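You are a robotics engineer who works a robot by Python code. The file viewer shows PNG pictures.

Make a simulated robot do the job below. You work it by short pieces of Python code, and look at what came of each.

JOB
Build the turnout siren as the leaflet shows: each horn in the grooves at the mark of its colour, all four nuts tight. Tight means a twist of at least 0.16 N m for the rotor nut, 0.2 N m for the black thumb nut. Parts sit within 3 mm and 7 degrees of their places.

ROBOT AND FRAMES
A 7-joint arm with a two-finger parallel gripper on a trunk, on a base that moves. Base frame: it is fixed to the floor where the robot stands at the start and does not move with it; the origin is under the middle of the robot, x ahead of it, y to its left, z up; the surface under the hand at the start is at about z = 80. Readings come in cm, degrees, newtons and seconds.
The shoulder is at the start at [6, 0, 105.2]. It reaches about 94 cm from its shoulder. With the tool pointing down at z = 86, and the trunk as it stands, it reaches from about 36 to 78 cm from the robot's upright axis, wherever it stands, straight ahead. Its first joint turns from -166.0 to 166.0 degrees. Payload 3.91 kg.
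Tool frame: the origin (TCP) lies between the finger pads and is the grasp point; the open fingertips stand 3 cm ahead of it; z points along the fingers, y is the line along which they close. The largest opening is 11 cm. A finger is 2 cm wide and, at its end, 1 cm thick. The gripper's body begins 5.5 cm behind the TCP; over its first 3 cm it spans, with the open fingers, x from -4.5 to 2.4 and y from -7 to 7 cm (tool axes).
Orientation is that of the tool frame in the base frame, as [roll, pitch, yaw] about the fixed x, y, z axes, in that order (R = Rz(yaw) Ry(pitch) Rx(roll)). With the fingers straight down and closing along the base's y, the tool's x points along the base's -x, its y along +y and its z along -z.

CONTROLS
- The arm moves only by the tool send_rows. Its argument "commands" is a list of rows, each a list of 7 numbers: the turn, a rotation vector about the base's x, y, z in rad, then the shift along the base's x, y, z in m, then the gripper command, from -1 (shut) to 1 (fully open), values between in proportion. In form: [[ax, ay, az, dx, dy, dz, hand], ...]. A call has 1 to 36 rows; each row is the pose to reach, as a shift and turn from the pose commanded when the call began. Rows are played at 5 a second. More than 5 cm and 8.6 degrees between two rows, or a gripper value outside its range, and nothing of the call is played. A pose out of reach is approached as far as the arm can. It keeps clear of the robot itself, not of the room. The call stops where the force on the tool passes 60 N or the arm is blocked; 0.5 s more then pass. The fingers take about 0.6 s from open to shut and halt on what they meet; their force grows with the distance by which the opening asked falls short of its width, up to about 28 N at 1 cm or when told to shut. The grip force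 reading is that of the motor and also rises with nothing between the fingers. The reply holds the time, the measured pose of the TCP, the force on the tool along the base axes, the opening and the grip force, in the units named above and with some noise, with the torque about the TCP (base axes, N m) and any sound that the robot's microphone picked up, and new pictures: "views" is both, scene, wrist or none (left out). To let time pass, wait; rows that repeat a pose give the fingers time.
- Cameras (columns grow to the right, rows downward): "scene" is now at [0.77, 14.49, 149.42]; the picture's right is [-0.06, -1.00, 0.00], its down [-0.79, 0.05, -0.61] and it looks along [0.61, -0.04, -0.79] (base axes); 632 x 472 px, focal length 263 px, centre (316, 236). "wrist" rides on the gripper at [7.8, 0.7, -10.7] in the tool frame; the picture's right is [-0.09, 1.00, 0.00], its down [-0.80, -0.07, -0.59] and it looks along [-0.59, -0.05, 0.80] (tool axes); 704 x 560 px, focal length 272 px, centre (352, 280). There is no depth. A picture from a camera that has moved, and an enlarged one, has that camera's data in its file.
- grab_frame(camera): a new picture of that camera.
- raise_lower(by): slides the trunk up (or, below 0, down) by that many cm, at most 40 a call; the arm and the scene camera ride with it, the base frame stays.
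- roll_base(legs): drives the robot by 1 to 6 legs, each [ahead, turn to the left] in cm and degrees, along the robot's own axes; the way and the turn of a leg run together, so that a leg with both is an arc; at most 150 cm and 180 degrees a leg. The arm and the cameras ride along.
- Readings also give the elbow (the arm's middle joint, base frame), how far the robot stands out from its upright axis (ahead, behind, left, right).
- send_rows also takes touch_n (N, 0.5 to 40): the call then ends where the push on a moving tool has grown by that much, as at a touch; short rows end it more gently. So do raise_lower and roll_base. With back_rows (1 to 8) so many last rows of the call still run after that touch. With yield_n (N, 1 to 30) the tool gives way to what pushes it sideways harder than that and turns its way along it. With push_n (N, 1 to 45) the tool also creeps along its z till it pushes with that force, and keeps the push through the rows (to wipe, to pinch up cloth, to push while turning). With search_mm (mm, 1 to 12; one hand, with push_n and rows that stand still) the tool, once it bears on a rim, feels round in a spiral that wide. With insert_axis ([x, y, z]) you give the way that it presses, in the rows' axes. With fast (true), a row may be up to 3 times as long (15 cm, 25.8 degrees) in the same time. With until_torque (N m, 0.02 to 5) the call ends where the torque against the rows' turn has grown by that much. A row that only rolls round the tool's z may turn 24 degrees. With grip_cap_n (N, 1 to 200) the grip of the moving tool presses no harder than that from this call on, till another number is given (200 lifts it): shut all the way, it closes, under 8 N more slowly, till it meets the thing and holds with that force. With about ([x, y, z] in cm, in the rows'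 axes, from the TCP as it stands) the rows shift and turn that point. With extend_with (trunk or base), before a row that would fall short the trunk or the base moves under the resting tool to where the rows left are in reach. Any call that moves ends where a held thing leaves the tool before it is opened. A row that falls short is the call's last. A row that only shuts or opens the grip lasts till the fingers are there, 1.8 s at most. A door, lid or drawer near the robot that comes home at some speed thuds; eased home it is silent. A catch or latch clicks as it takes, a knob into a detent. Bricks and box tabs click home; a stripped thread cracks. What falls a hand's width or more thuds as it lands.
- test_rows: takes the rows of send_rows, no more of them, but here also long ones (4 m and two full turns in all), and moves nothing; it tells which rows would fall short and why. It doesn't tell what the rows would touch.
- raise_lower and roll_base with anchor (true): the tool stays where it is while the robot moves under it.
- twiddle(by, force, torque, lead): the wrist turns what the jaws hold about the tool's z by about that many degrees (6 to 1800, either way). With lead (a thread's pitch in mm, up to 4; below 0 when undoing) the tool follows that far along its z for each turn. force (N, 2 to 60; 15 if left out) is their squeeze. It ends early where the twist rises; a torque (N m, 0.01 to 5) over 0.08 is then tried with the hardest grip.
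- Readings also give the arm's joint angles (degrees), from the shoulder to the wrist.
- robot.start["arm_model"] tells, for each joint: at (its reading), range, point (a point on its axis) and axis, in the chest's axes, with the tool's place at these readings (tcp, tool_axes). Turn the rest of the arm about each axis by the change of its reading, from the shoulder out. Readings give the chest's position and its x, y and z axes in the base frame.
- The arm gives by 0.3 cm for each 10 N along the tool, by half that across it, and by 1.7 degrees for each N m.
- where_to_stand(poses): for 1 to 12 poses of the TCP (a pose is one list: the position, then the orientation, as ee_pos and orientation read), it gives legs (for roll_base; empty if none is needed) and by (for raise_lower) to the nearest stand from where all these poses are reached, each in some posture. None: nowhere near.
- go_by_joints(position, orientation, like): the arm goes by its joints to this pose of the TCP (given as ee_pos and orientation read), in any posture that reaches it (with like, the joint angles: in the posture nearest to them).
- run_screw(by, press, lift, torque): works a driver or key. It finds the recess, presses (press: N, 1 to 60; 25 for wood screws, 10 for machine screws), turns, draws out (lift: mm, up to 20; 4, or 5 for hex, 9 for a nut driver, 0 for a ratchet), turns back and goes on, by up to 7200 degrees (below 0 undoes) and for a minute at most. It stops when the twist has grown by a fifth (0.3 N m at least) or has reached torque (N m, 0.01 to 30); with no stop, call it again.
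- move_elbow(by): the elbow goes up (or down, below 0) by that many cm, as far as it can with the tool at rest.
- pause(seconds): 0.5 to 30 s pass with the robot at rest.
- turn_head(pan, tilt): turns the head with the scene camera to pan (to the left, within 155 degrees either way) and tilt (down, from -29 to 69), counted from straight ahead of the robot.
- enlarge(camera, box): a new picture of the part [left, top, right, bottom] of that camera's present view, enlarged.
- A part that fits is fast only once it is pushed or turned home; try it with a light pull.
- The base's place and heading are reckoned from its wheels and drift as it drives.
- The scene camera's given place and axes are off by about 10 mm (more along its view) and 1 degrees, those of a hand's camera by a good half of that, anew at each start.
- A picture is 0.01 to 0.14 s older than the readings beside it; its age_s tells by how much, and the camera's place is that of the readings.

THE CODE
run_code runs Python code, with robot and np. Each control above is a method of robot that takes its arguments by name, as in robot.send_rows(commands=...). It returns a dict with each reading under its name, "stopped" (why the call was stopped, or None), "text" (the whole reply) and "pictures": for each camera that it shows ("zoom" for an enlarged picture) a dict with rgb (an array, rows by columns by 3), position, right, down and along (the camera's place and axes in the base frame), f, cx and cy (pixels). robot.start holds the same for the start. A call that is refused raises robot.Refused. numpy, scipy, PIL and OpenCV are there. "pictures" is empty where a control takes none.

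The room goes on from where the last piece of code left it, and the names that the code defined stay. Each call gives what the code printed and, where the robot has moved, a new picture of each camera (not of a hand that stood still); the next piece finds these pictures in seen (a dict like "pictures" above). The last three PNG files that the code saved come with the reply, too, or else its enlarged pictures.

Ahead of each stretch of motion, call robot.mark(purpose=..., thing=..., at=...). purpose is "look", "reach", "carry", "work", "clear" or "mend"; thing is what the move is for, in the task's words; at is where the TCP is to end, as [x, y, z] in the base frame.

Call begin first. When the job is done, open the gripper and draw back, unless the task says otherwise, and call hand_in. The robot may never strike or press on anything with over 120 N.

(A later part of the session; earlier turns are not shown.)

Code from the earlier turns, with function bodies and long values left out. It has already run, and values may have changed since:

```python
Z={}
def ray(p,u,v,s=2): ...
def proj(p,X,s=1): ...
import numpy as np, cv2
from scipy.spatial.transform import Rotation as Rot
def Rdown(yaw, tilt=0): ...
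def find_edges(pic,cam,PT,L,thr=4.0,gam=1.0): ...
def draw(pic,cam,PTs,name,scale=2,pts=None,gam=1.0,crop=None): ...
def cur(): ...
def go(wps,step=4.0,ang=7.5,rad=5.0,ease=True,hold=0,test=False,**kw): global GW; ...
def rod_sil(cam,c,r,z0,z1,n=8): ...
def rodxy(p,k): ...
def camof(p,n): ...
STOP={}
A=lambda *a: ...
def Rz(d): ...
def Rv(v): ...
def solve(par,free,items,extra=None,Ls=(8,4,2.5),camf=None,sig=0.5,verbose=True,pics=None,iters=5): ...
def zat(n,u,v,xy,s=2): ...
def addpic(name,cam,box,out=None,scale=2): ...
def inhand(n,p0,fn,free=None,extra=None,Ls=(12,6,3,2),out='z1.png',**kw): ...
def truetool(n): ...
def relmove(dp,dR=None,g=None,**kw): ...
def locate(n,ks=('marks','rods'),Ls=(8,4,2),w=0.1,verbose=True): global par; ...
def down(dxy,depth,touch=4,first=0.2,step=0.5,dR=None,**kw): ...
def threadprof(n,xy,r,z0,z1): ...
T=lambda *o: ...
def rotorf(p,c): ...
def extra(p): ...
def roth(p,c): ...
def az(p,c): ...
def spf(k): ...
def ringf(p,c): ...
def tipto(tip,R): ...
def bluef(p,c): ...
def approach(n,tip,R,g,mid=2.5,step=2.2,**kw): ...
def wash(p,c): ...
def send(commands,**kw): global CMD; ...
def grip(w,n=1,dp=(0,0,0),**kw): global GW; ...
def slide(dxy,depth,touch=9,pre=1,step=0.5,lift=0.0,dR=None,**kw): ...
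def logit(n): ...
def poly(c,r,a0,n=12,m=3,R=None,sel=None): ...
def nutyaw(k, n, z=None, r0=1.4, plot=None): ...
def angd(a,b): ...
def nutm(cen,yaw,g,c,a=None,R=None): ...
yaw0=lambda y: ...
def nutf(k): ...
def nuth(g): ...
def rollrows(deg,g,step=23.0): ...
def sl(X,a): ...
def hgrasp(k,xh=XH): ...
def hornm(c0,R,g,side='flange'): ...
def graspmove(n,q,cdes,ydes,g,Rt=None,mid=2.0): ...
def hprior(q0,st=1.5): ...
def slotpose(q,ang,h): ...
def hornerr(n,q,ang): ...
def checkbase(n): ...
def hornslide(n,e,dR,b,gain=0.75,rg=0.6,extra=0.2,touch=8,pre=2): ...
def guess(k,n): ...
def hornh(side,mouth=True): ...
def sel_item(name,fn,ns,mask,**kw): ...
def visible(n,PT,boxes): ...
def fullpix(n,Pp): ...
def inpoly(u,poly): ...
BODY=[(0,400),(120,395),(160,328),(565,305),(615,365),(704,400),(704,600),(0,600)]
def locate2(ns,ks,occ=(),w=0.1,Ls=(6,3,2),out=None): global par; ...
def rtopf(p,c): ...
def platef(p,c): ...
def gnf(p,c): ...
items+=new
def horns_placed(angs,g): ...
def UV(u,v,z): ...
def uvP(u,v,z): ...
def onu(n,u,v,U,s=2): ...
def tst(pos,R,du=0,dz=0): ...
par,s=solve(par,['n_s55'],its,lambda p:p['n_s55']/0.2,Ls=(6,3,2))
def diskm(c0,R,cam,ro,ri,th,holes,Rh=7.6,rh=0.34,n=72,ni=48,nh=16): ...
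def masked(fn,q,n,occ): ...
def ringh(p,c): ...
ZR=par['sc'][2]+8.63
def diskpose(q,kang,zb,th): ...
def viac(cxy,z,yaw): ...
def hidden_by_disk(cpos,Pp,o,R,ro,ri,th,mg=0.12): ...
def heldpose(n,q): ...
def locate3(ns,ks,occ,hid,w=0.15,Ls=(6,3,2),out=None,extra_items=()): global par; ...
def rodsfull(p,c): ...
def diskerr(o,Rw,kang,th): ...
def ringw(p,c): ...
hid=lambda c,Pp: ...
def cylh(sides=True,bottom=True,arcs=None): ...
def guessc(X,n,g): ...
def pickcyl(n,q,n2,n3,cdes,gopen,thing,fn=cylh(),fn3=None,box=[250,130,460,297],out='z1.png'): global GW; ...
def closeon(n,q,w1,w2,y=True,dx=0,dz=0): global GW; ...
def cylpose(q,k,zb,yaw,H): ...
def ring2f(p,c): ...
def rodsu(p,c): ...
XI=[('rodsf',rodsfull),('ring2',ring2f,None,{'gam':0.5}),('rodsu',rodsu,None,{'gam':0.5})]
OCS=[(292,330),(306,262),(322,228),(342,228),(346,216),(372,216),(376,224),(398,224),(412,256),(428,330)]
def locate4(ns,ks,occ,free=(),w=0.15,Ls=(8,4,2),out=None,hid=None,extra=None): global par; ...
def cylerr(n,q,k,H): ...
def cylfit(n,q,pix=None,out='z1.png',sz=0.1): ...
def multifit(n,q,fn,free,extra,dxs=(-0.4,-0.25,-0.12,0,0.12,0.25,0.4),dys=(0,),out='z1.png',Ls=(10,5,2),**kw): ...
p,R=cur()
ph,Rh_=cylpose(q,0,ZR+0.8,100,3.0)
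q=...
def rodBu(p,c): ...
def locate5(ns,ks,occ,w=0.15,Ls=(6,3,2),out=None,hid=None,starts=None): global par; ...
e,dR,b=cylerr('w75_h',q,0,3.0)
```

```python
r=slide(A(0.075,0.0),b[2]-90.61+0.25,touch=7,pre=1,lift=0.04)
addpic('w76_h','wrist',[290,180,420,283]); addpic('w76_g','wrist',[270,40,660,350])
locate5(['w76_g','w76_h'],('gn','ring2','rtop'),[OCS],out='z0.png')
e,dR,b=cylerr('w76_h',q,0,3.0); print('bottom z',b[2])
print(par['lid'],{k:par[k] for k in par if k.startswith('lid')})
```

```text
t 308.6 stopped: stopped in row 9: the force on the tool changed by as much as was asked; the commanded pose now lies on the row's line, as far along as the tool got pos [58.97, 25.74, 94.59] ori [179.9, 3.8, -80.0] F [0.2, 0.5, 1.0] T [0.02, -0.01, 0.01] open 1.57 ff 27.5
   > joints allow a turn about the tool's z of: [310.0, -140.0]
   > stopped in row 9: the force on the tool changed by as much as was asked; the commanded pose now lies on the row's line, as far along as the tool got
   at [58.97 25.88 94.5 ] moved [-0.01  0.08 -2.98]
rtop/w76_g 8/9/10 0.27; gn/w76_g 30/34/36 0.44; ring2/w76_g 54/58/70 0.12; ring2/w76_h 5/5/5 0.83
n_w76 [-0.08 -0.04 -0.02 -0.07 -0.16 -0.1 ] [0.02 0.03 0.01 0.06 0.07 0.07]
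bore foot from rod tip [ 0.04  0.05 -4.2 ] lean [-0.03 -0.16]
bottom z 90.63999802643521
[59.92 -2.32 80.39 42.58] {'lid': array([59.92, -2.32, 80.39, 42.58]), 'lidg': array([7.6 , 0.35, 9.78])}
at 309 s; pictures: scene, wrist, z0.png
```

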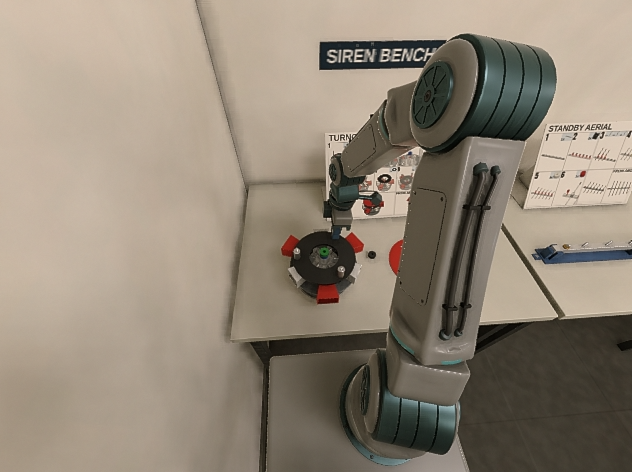

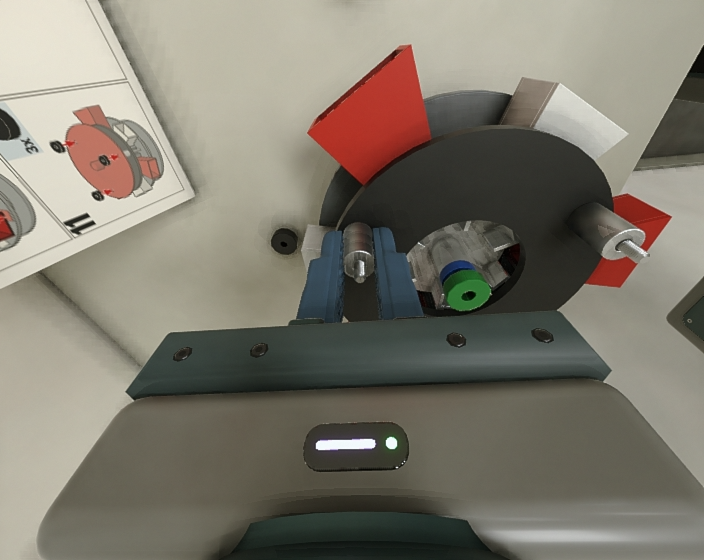

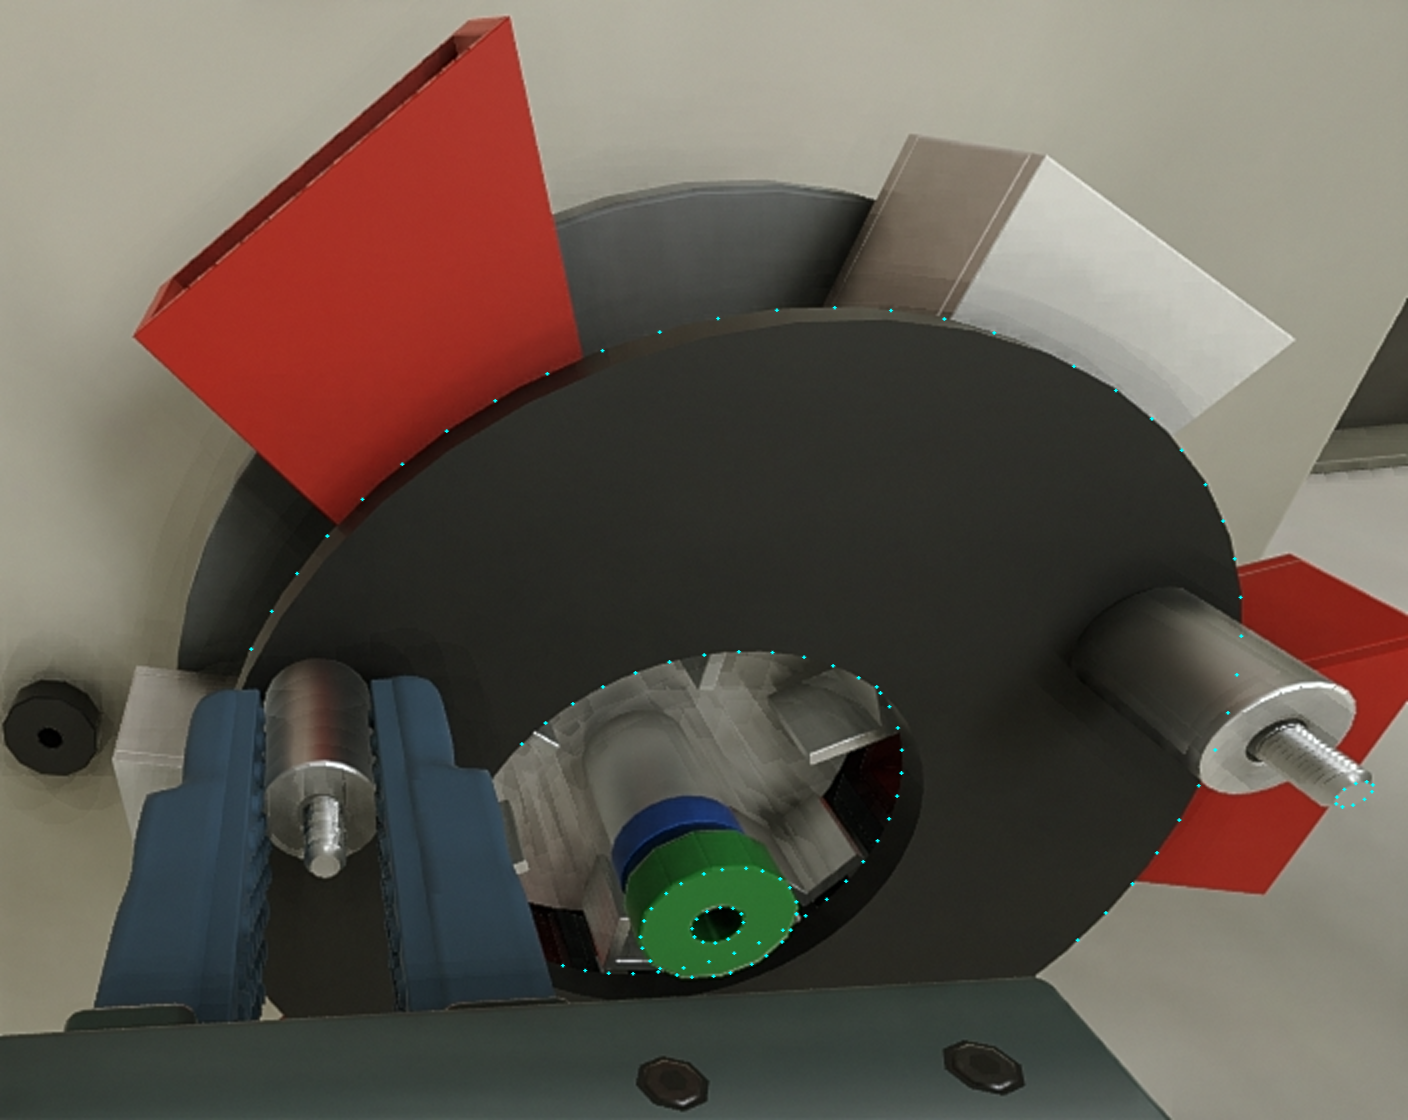

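```python
p,R=cur()
robot.mark(purpose='clear',thing='spacer',at=[float(p[0]),float(p[1]),float(p[2]+5)])
grip(3.2)
Rl=Rdown(par['lid'][3]+60); fin=A(*par['lid'][:2],84.3)
robot.mark(purpose='reach',thing='red lid',at=[float(x) for x in fin])
go([(p+A(0,0,6.0),R,3.2,1.5),(A(59.6,12,99),Rdown(101,2),4.0,6),(fin+A(0,0.8,8),Rl,4.4,3.0),(fin+A(0,0,3.4),Rl,4.4)],step=3.8)
addpic('w77_a','wrist',[130,10,570,360],out='z0.png'); addpic('w77_h','wrist',[280,170,440,297],out='z1.png'); addpic('s77_a','scene',[300,205,460,325],out='z2.png')
```

```text
t 309.1 stopped: None pos [58.89, 25.77, 94.35] ori [179.9, 3.8, -80.0] F [0.1, 0.7, -0.4] T [0.01, 0.0, -0.04] open 3.2 ff 0.1
   > mean force: [0.08, 0.12, -0.18]
   > joints allow a turn about the tool's z of: [310.0, -140.0]
t 312.3 stopped: None pos [59.77, -2.34, 87.74] ori [-179.8, 0.1, -77.5] F [0.1, -0.7, 0.2] T [0.02, -0.02, 0.0] open 4.39 ff 0.1
   > joints allow a turn about the tool's z of: [350.0, -100.0]
   at [59.93 -2.34 87.65] err [ 0.   -0.02 -0.05] rot err [ 0.27  0.09 -0.04] j [41.6, 38.2, 13.0, 113.4, -15.8, 30.1, -109.7] rows 13
at 312 s; pictures: scene, wrist, z0.png, z1.png, z2.png
```

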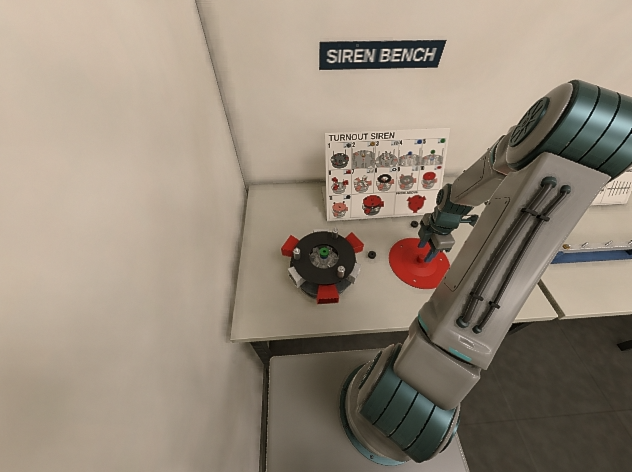

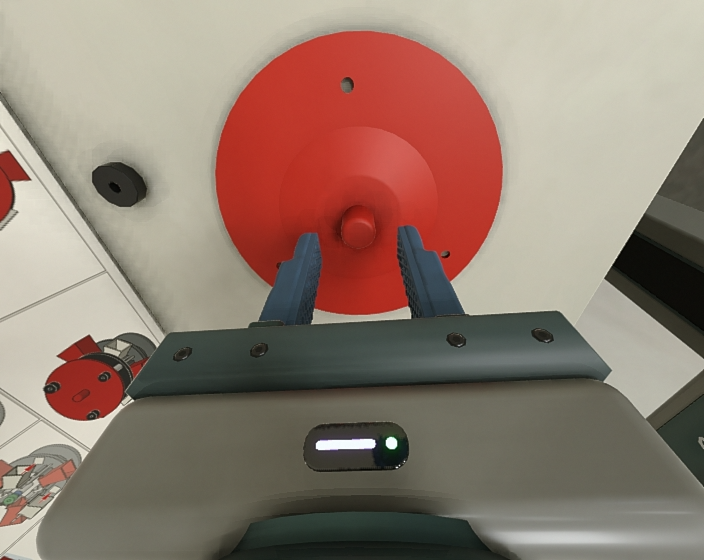

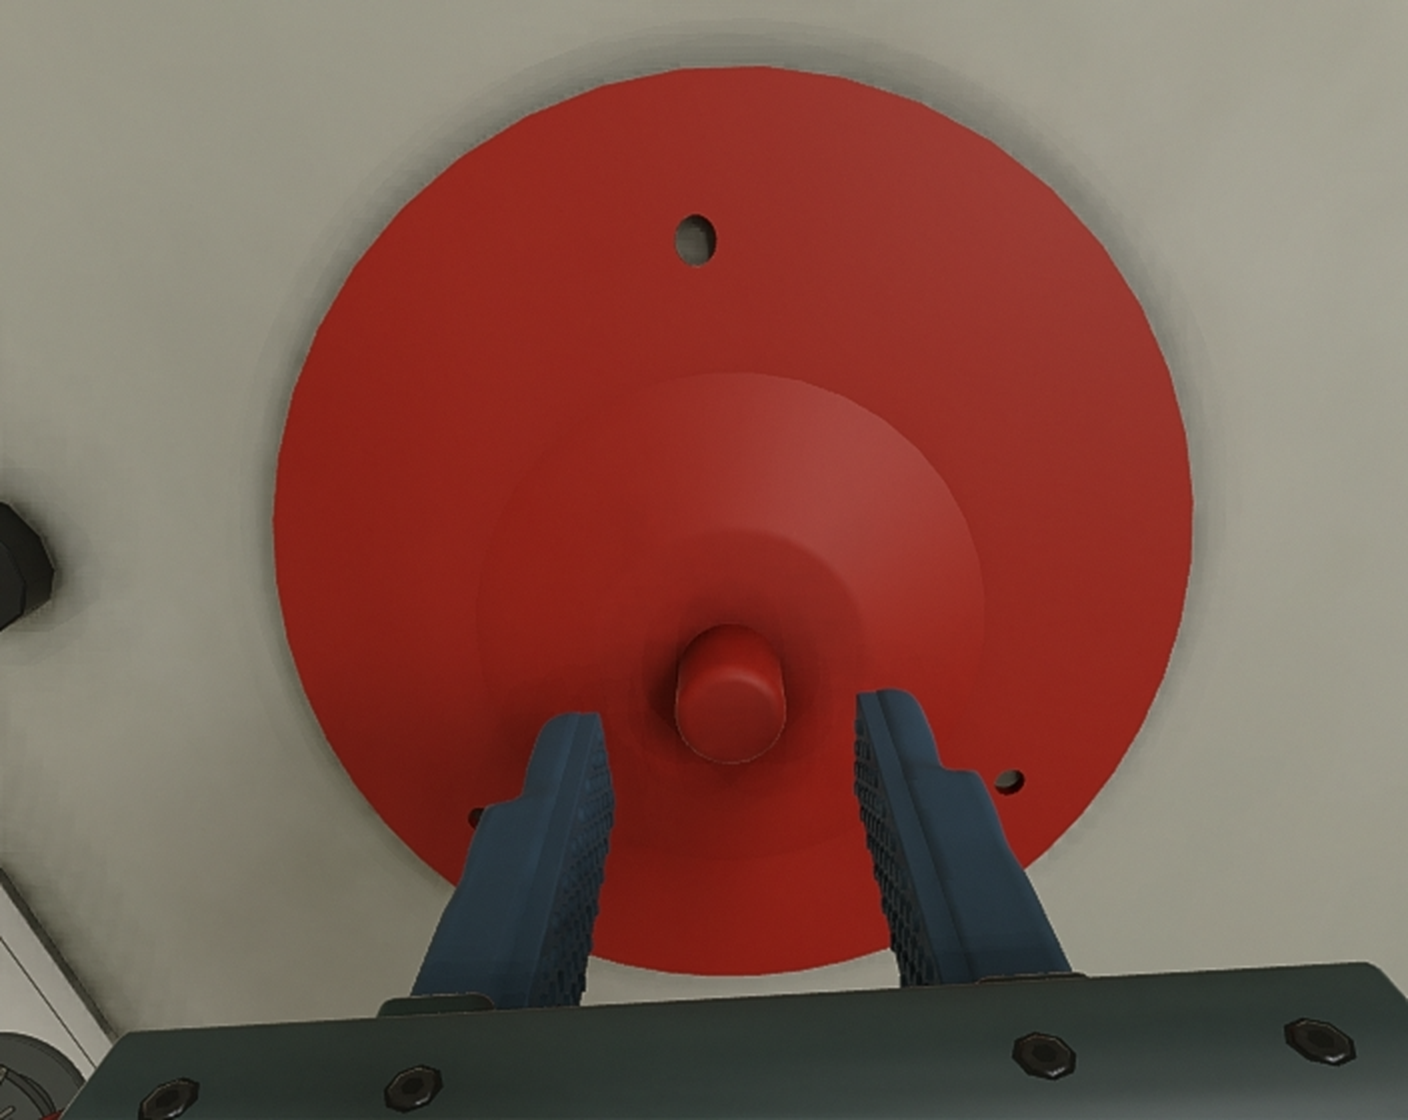

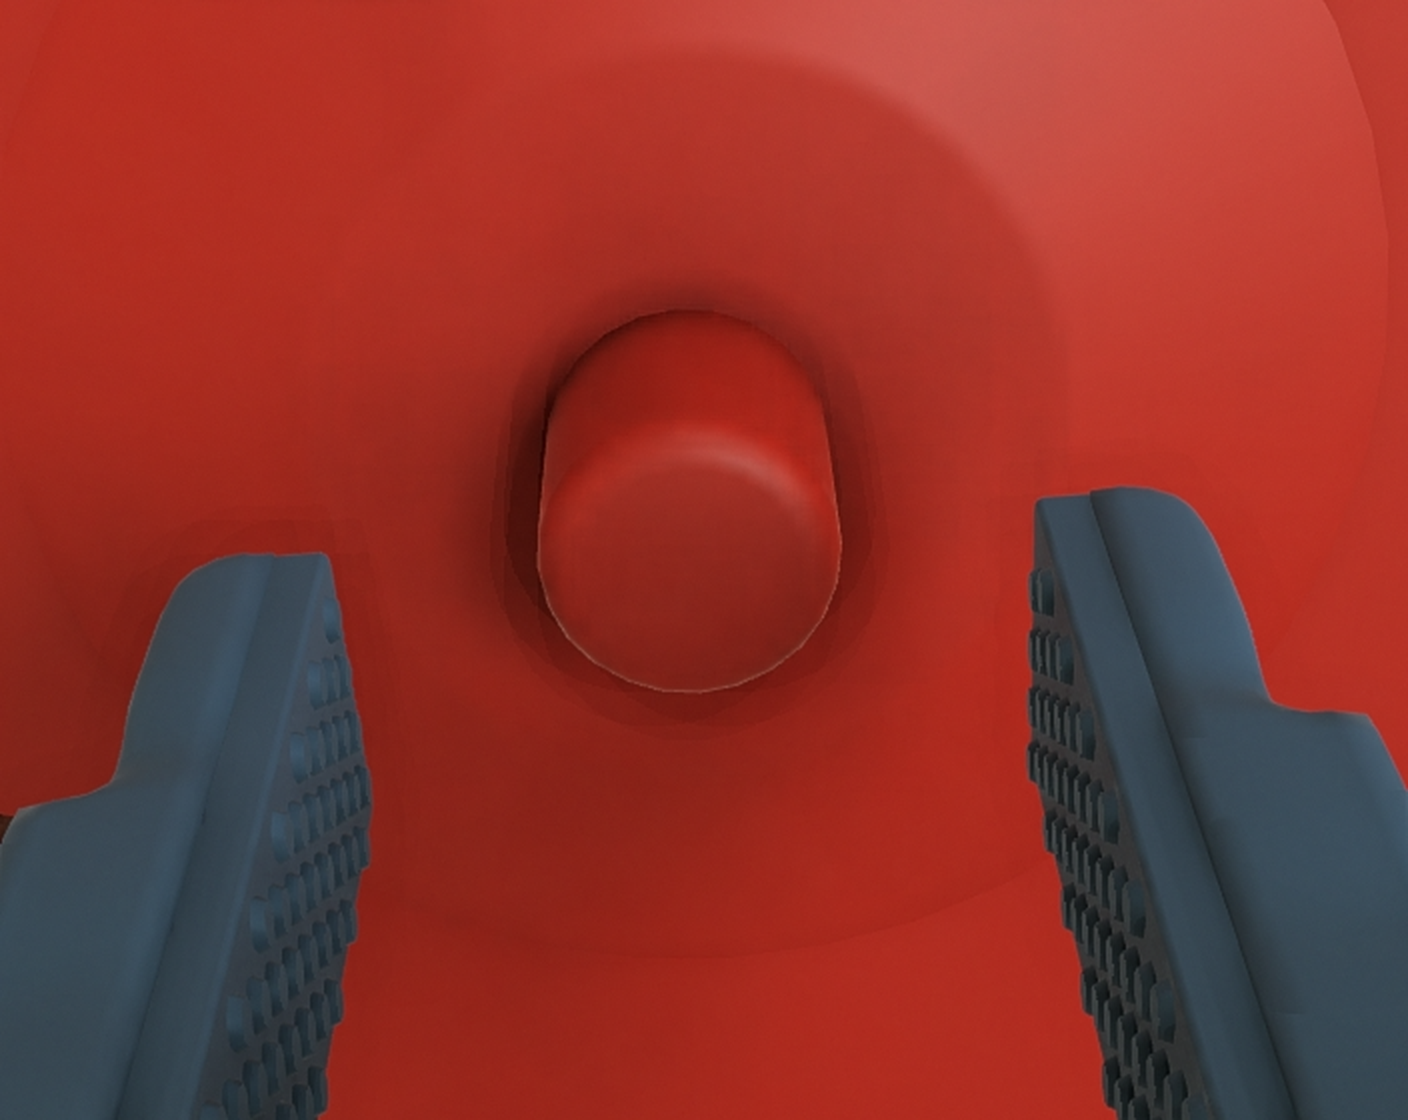

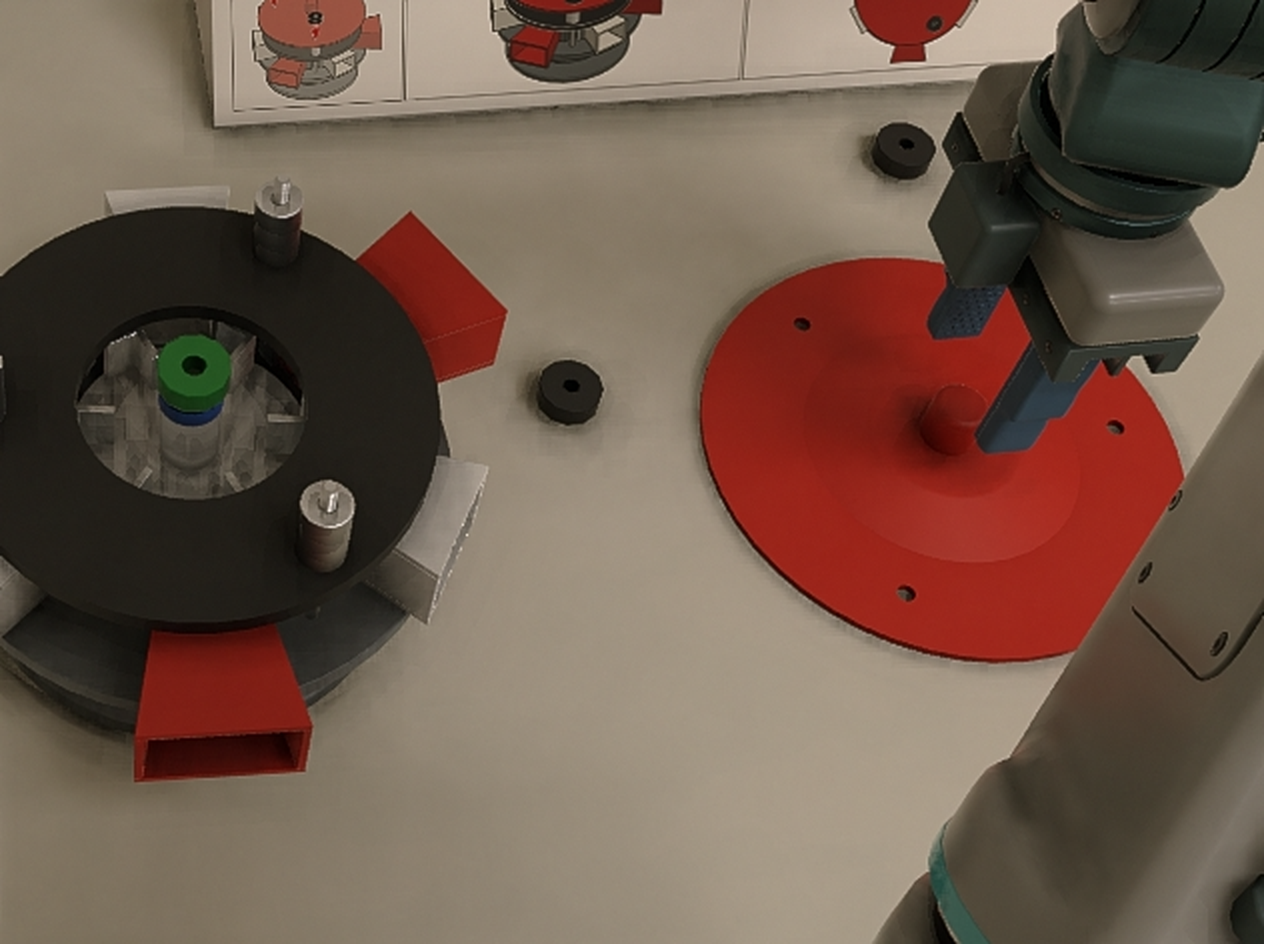

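```python
def lidm(p,c):
    R=Rv([*p['t'],0])@Rz(p['y'][0]); return diskm(p['c'],R,c,p['g'][0],0,p['g'][1],(0,120,240),rh=p['g'][2],Rh=p['g'][3],nh=20)
def fingers(w):
    s=(w-4.4)*9.3
    return [[(244-s*1.3,330),(258-s*1.2,310),(279-s,258),(297-s,230),(322-s,230),(326-s,265),(316-s,330)],[(394+s,223),(420+s,221),(445+s,250),(475+s*1.3,330),(406+s,330),(394+s,262)]]
addpic('w77_l','wrist',[0,60,352,340])
locate5(['w77_a','w77_l'],('lid','lidh','blk1'),fingers(4.4))
tp,tR=truetool('w77_a'); M=tR.T@Rz(par['lid'][3]+240); y=np.degrees(np.arctan2(M[1,0],M[0,0]))%360
q0=dict(c=tR.T@(par['lid'][:3]-tp),t=Rot.from_matrix(M@Rz(-y)).as_rotvec()[:2]*57.3,y=A(y),g=A(9.78,0.4,0.35,7.6)); print(q0)
q=inhand('w77_a',q0,masked(lidm,q0,'w77_a',fingers(4.4)),['c','t','y','g'],lambda p:np.r_[(p['t']-q0['t'])/0.1,(p['g'][3]-7.6)/0.001,(p['g'][1]-0.4)/0.01],Ls=(6,3,2))
o,Rw=heldpose('w77_a',q); print(o)
# knob: radius from side silhouettes, heights from near foot and far top
c=camof(par,'w77_h')
for nm,(u,v) in dict(foot=(692,310),far=(690,692),dome=(715,45)).items():
    oo,d=ray(c,u,v,2); D=np.linalg.norm(o[:2]-oo[:2]); h=np.linalg.norm(d[:2]); print(nm,[(rr,round(oo[2]+d[2]*(D+rr)/h,2)) for rr in ((-1.1,-1.2,-1.0) if nm=='foot' else (1.0,1.1,1.2) if nm=='far' else (-2.6,-2.8,-3.0))])
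for (u,v) in ((538,555),(841,540)):
    oo,d=ray(c,u,v,2); d2=d[:2]/np.linalg.norm(d[:2]); print('r',np.cross(d2,o[:2]-oo[:2]))
print(zat('s77_a',958,407,o[:2]))
```

```text
lidh/w77_a 21/21/21 0.12; lidh/w77_l 9/9/9 0.19; lid/w77_a 33/33/33 0.14; lid/w77_l 12/12/12 0.12; blk1/w77_a 4/4/4 0.09; blk1/w77_l 30/30/30 0.14
n_w77 [ 0.    0.01 -0.03  0.04 -0.06  0.05] [0.01 0.03 0.01 0.07 0.03 0.03]
{'c': array([ 0.  ,  0.  , -7.28]), 't': array([-0.02,  0.24]), 'y': array([180.12]), 'g': array([9.78, 0.4 , 0.35, 7.6 ])}
h/w77_a 88/88/88 0.12
c [0.003, 0.001, -7.274] +- [0.   0.   0.02]
t [-0.001, 0.252] +- [0.06 0.07]
y [180.068] +- [0.04]
g [9.779, 0.4, 0.354, 7.6] +- [0.01 0.01 0.   0.  ]
[59.93 -2.32 80.4 ]
foot [(-1.1, np.float64(81.24)), (-1.2, np.float64(81.5)), (-1.0, np.float64(80.99))]
far [(1.0, np.float64(83.34)), (1.1, np.float64(83.17)), (1.2, np.float64(82.99))]
dome [(-2.6, np.float64(79.71)), (-2.8, np.float64(80.43)), (-3.0, np.float64(81.15))]
r 1.08161189626726
r -1.093490423005465
(np.float64(83.022), np.float64(0.09))
at 312 s; pictures: z1.png
```

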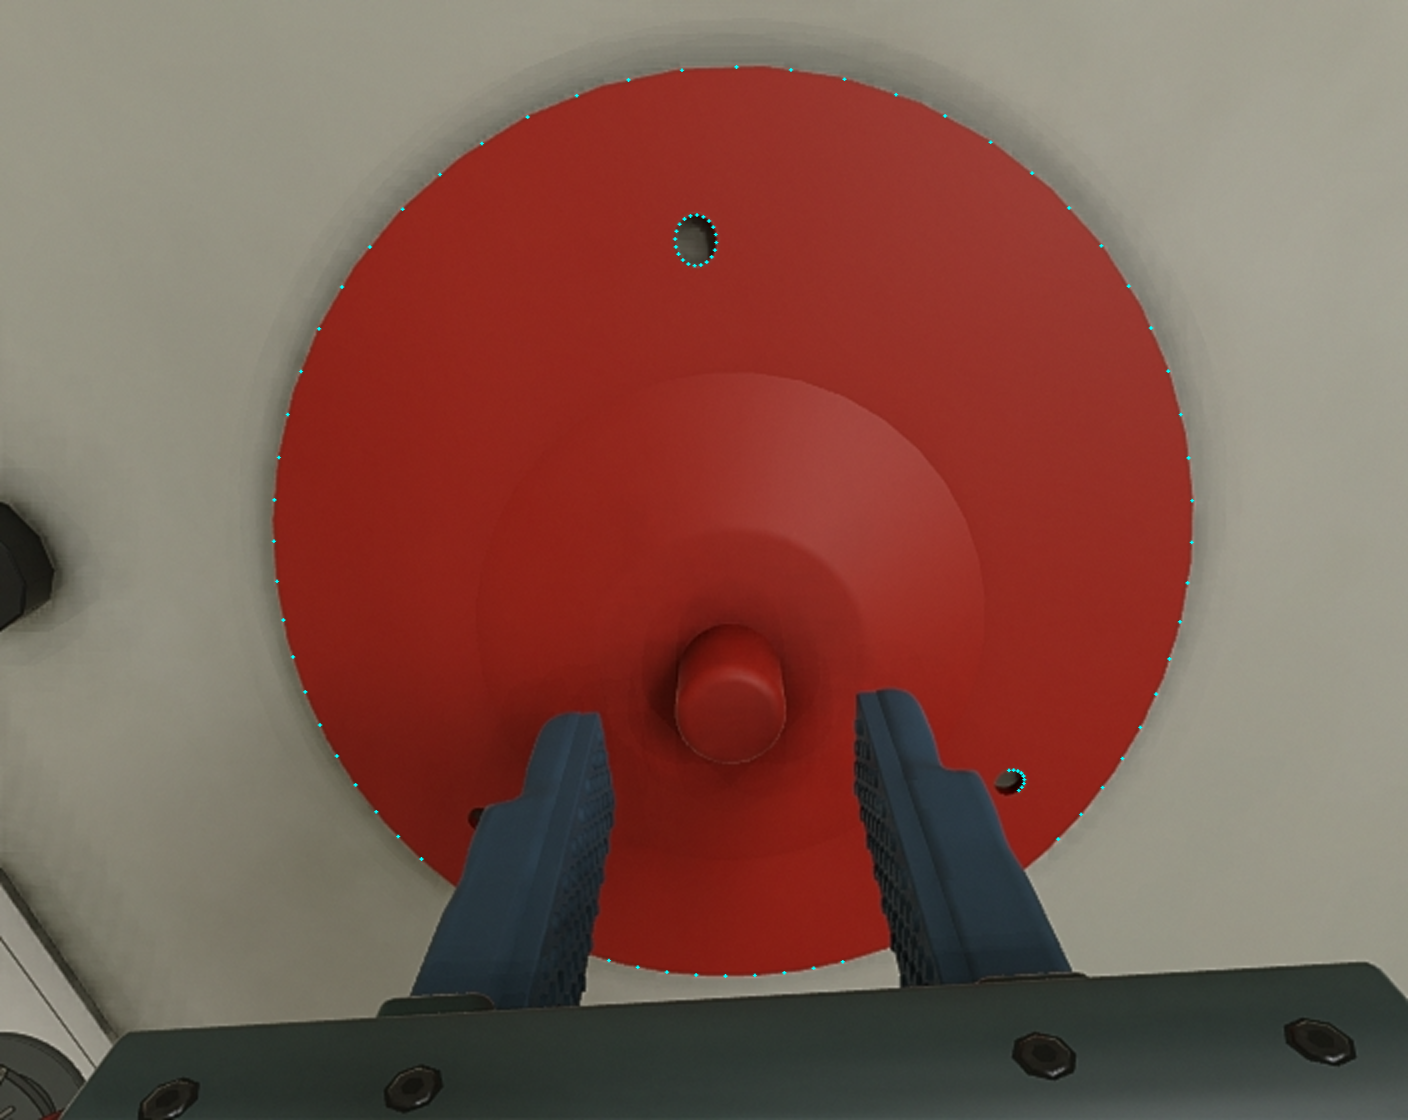

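```python
GL=A(9.78,0.4,0.354,7.6); q['g']=GL
p,R=cur(); d=tR@(q['c']-A(0,0,-4.12)); print(d)
robot.mark(purpose='reach',thing='red lid',at=[float(x) for x in p+d])
go([(p+[d[0],d[1],d[2]+1.6],R,4.0),(p+d,R,3.5)],step=1.8,rad=0.8)
addpic('w78_a','wrist',[130,10,570,360]); q0=dict(q); q0['c']=A(0,0,-4.12)
q=multifit('w78_a',q0,masked(lidm,q0,'w78_a',fingers(3.5)),['c','y'],None,dxs=(-0.15,0,0.15),dys=(-0.15,0,0.15),out='z0.png')
assert q['fit'][0]>0.8 and abs(q['c'][1])<0.4
closeon('w78_a',q,3.0,2.6,dx=0.75*q['c'][0])
addpic('w79_a','wrist',[130,10,570,360]); q0=dict(q); q0['c']=A(0,0,q['c'][2])
q=multifit('w79_a',q0,masked(lidm,q0,'w79_a',fingers(2.1)),['c','t','y'],lambda p:(p['t']-q0['t'])/1.0,dxs=(-0.15,0,0.15))
```

```text
[-0.01  0.02 -3.15]
t 313.4 stopped: None pos [59.89, -2.3, 84.62] ori [179.9, -0.3, -77.5] F [-0.8, -0.4, -0.8] T [0.02, 0.02, -0.03] open 3.47 ff 0.0
   > joints allow a turn about the tool's z of: [350.0, -100.0]
   at [60.08 -2.26 84.68] err [0.16 0.06 0.18] rot err [-0.44 -0.04 -0.02] j [39.7, 41.9, 11.0, 113.3, -17.5, 26.2, -107.9] rows 4
w78_a inliers 104 / 108 {'c': [-0.056, 0.024, -4.156], 'y': [180.077]}
t 314.7 stopped: None pos [59.94, -2.38, 84.6] ori [179.8, -0.3, -77.5] F [-0.9, 0.6, -0.1] T [0.01, 0.0, -0.01] open 2.08 ff 27.5
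   > mean force: [0.36, 0.33, 0.41]
   > joints allow a turn about the tool's z of: [350.0, -100.0]
w79_a inliers 114 / 114 {'c': [0.043, -0.008, -4.155], 't': [-0.17, -0.208], 'y': [180.073]}
at 315 s; pictures: scene, wrist, z0.png, z1.png
```

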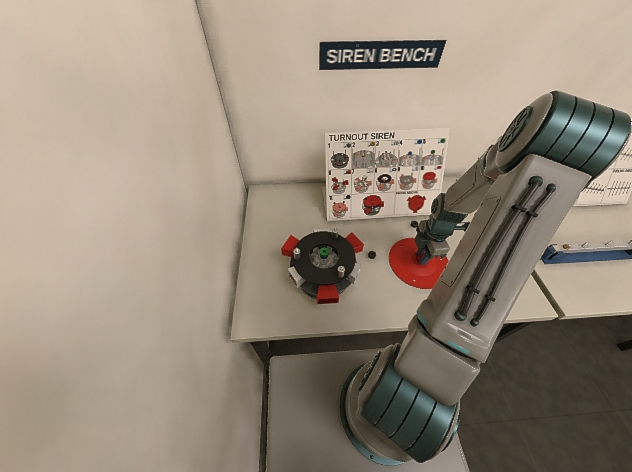

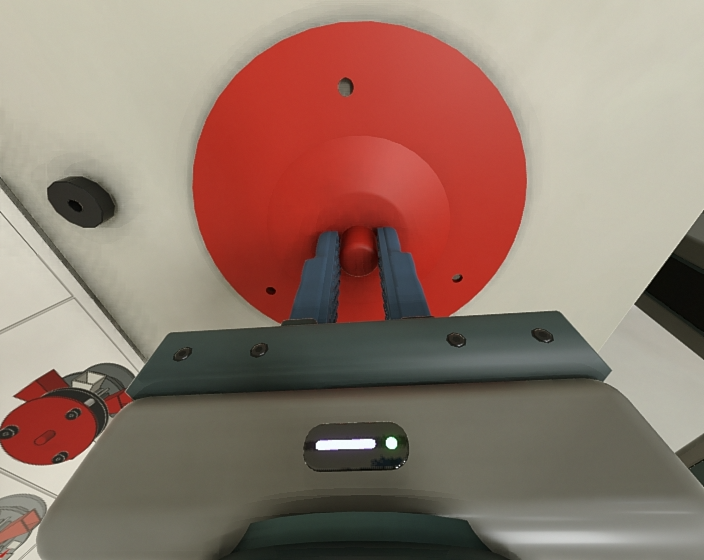

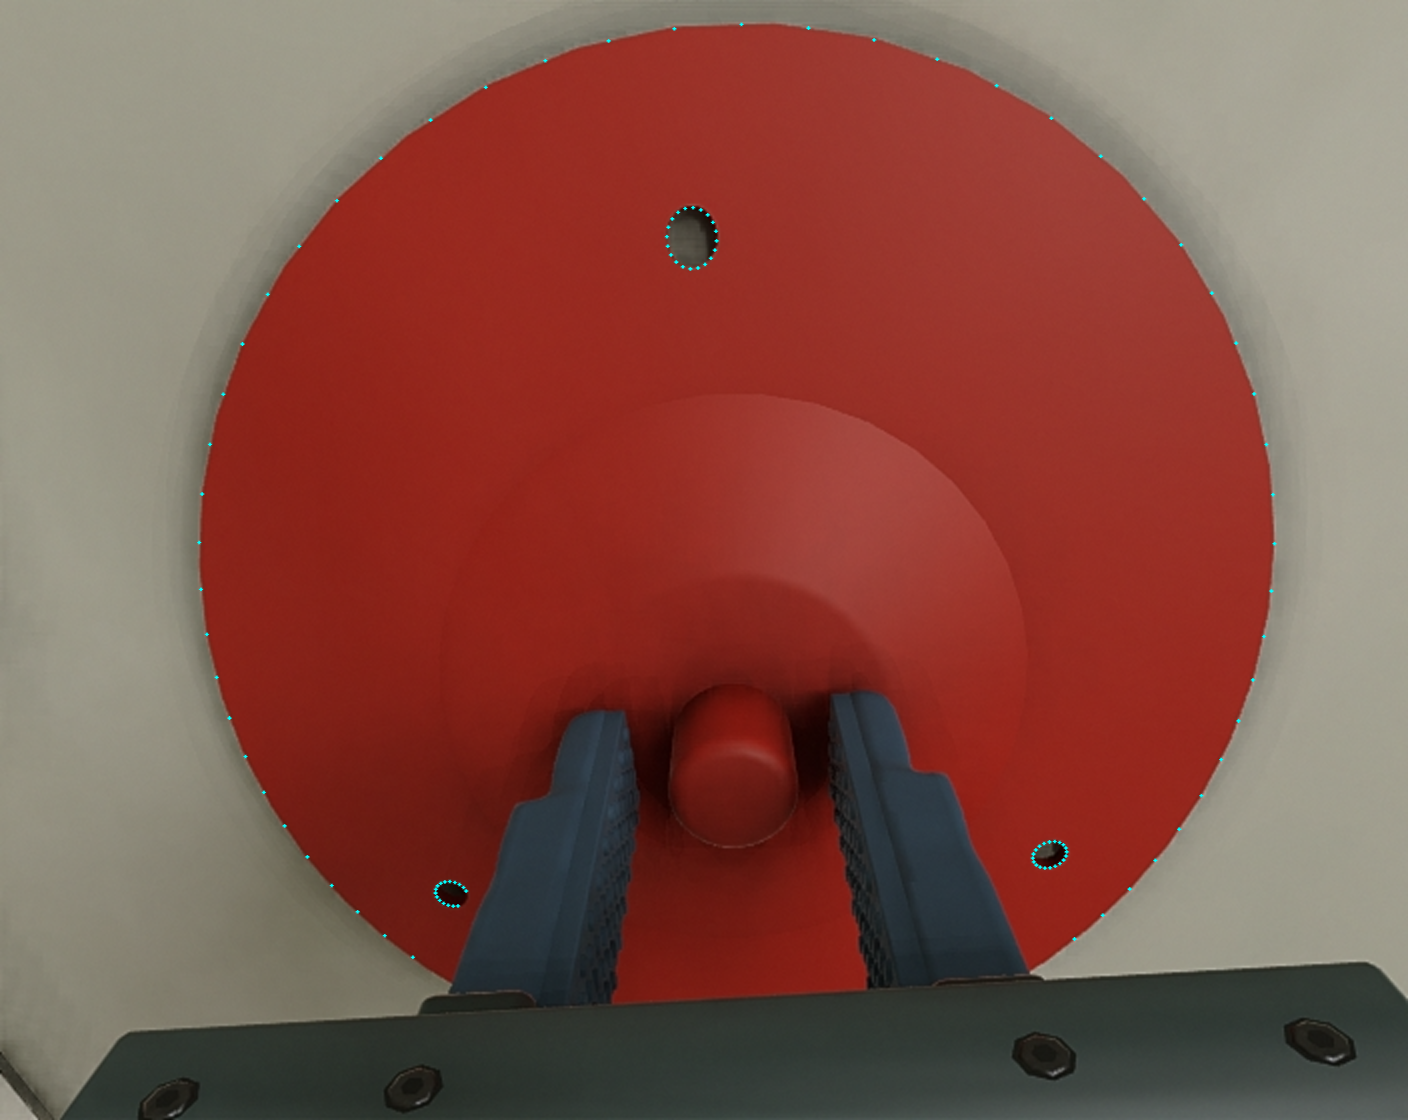

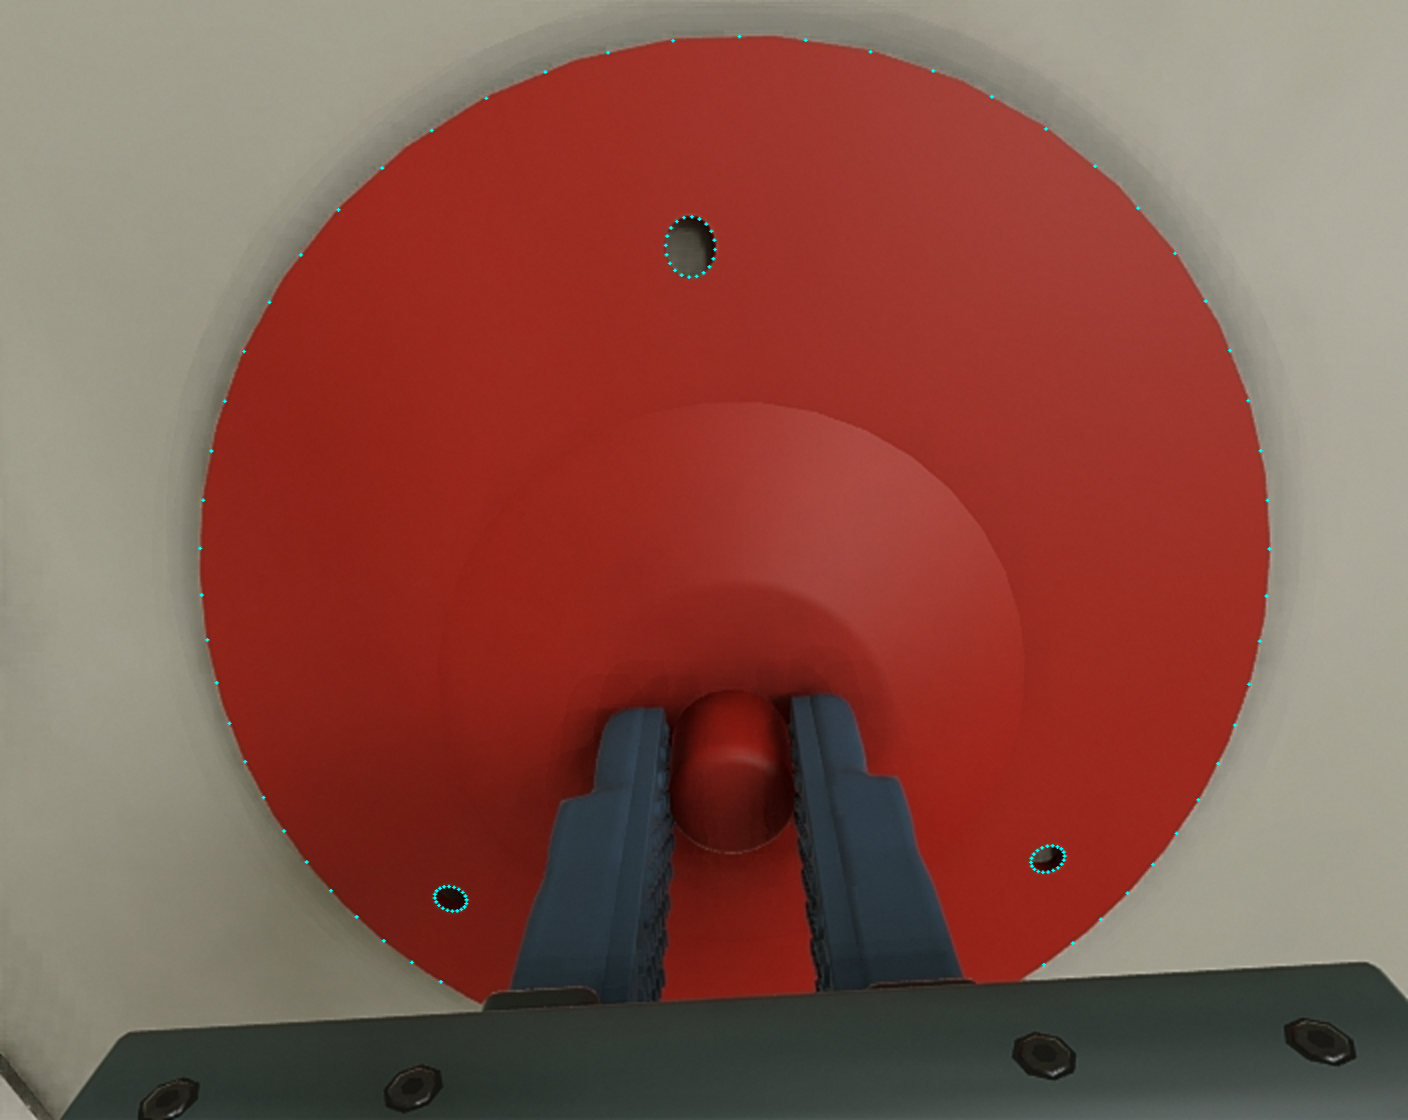

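```python
KL=par['rod'][1]+240
ph,Rh_=diskpose(q,KL,ZR+0.9,0.4); print(ph,Rot.from_matrix(Rh_).as_euler('xyz',degrees=True))
p,R=cur()
robot.mark(purpose='carry',thing='red lid',at=[float(x) for x in diskpose(q,KL,93.61,0.4)[0]])
go([(p+A(0,0.3,10),R,0,4.0),(A(57.3,8,102.8),Rdown(78),0,6),(ph+A(0,0,2.0),Rh_,0,1.8),(ph,Rh_,0)],step=3.6,ang=6.0)
addpic('w80_a','wrist',[130,10,570,360]); addpic('w80_m','wrist',[0,0,704,340],out='z0.png'); addpic('w80_h','wrist',[295,45,395,125],out='z1.png'); addpic('s80_a','scene',[265,200,385,300],out='z2.png')
```

```text
[ 51.85  28.45 100.3 ] [ 179.83   -0.21 -139.73]
t 318.3 stopped: None pos [51.69, 28.32, 100.0] ori [-179.6, -0.3, -139.9] F [0.0, 0.3, -2.5] T [-0.01, 0.01, 0.01] open 2.07 ff 28.3
   > joints allow a turn about the tool's z of: [250.0, -220.0]
   at [51.78 28.39 99.96] err [-0.07 -0.06 -0.34] rot err [-0.32 -0.19 -0.18] j [3.8, 14.5, 17.7, 126.4, -7.4, 40.1, -10.7] rows 16
at 318 s; pictures: scene, wrist, z0.png, z1.png, z2.png
```

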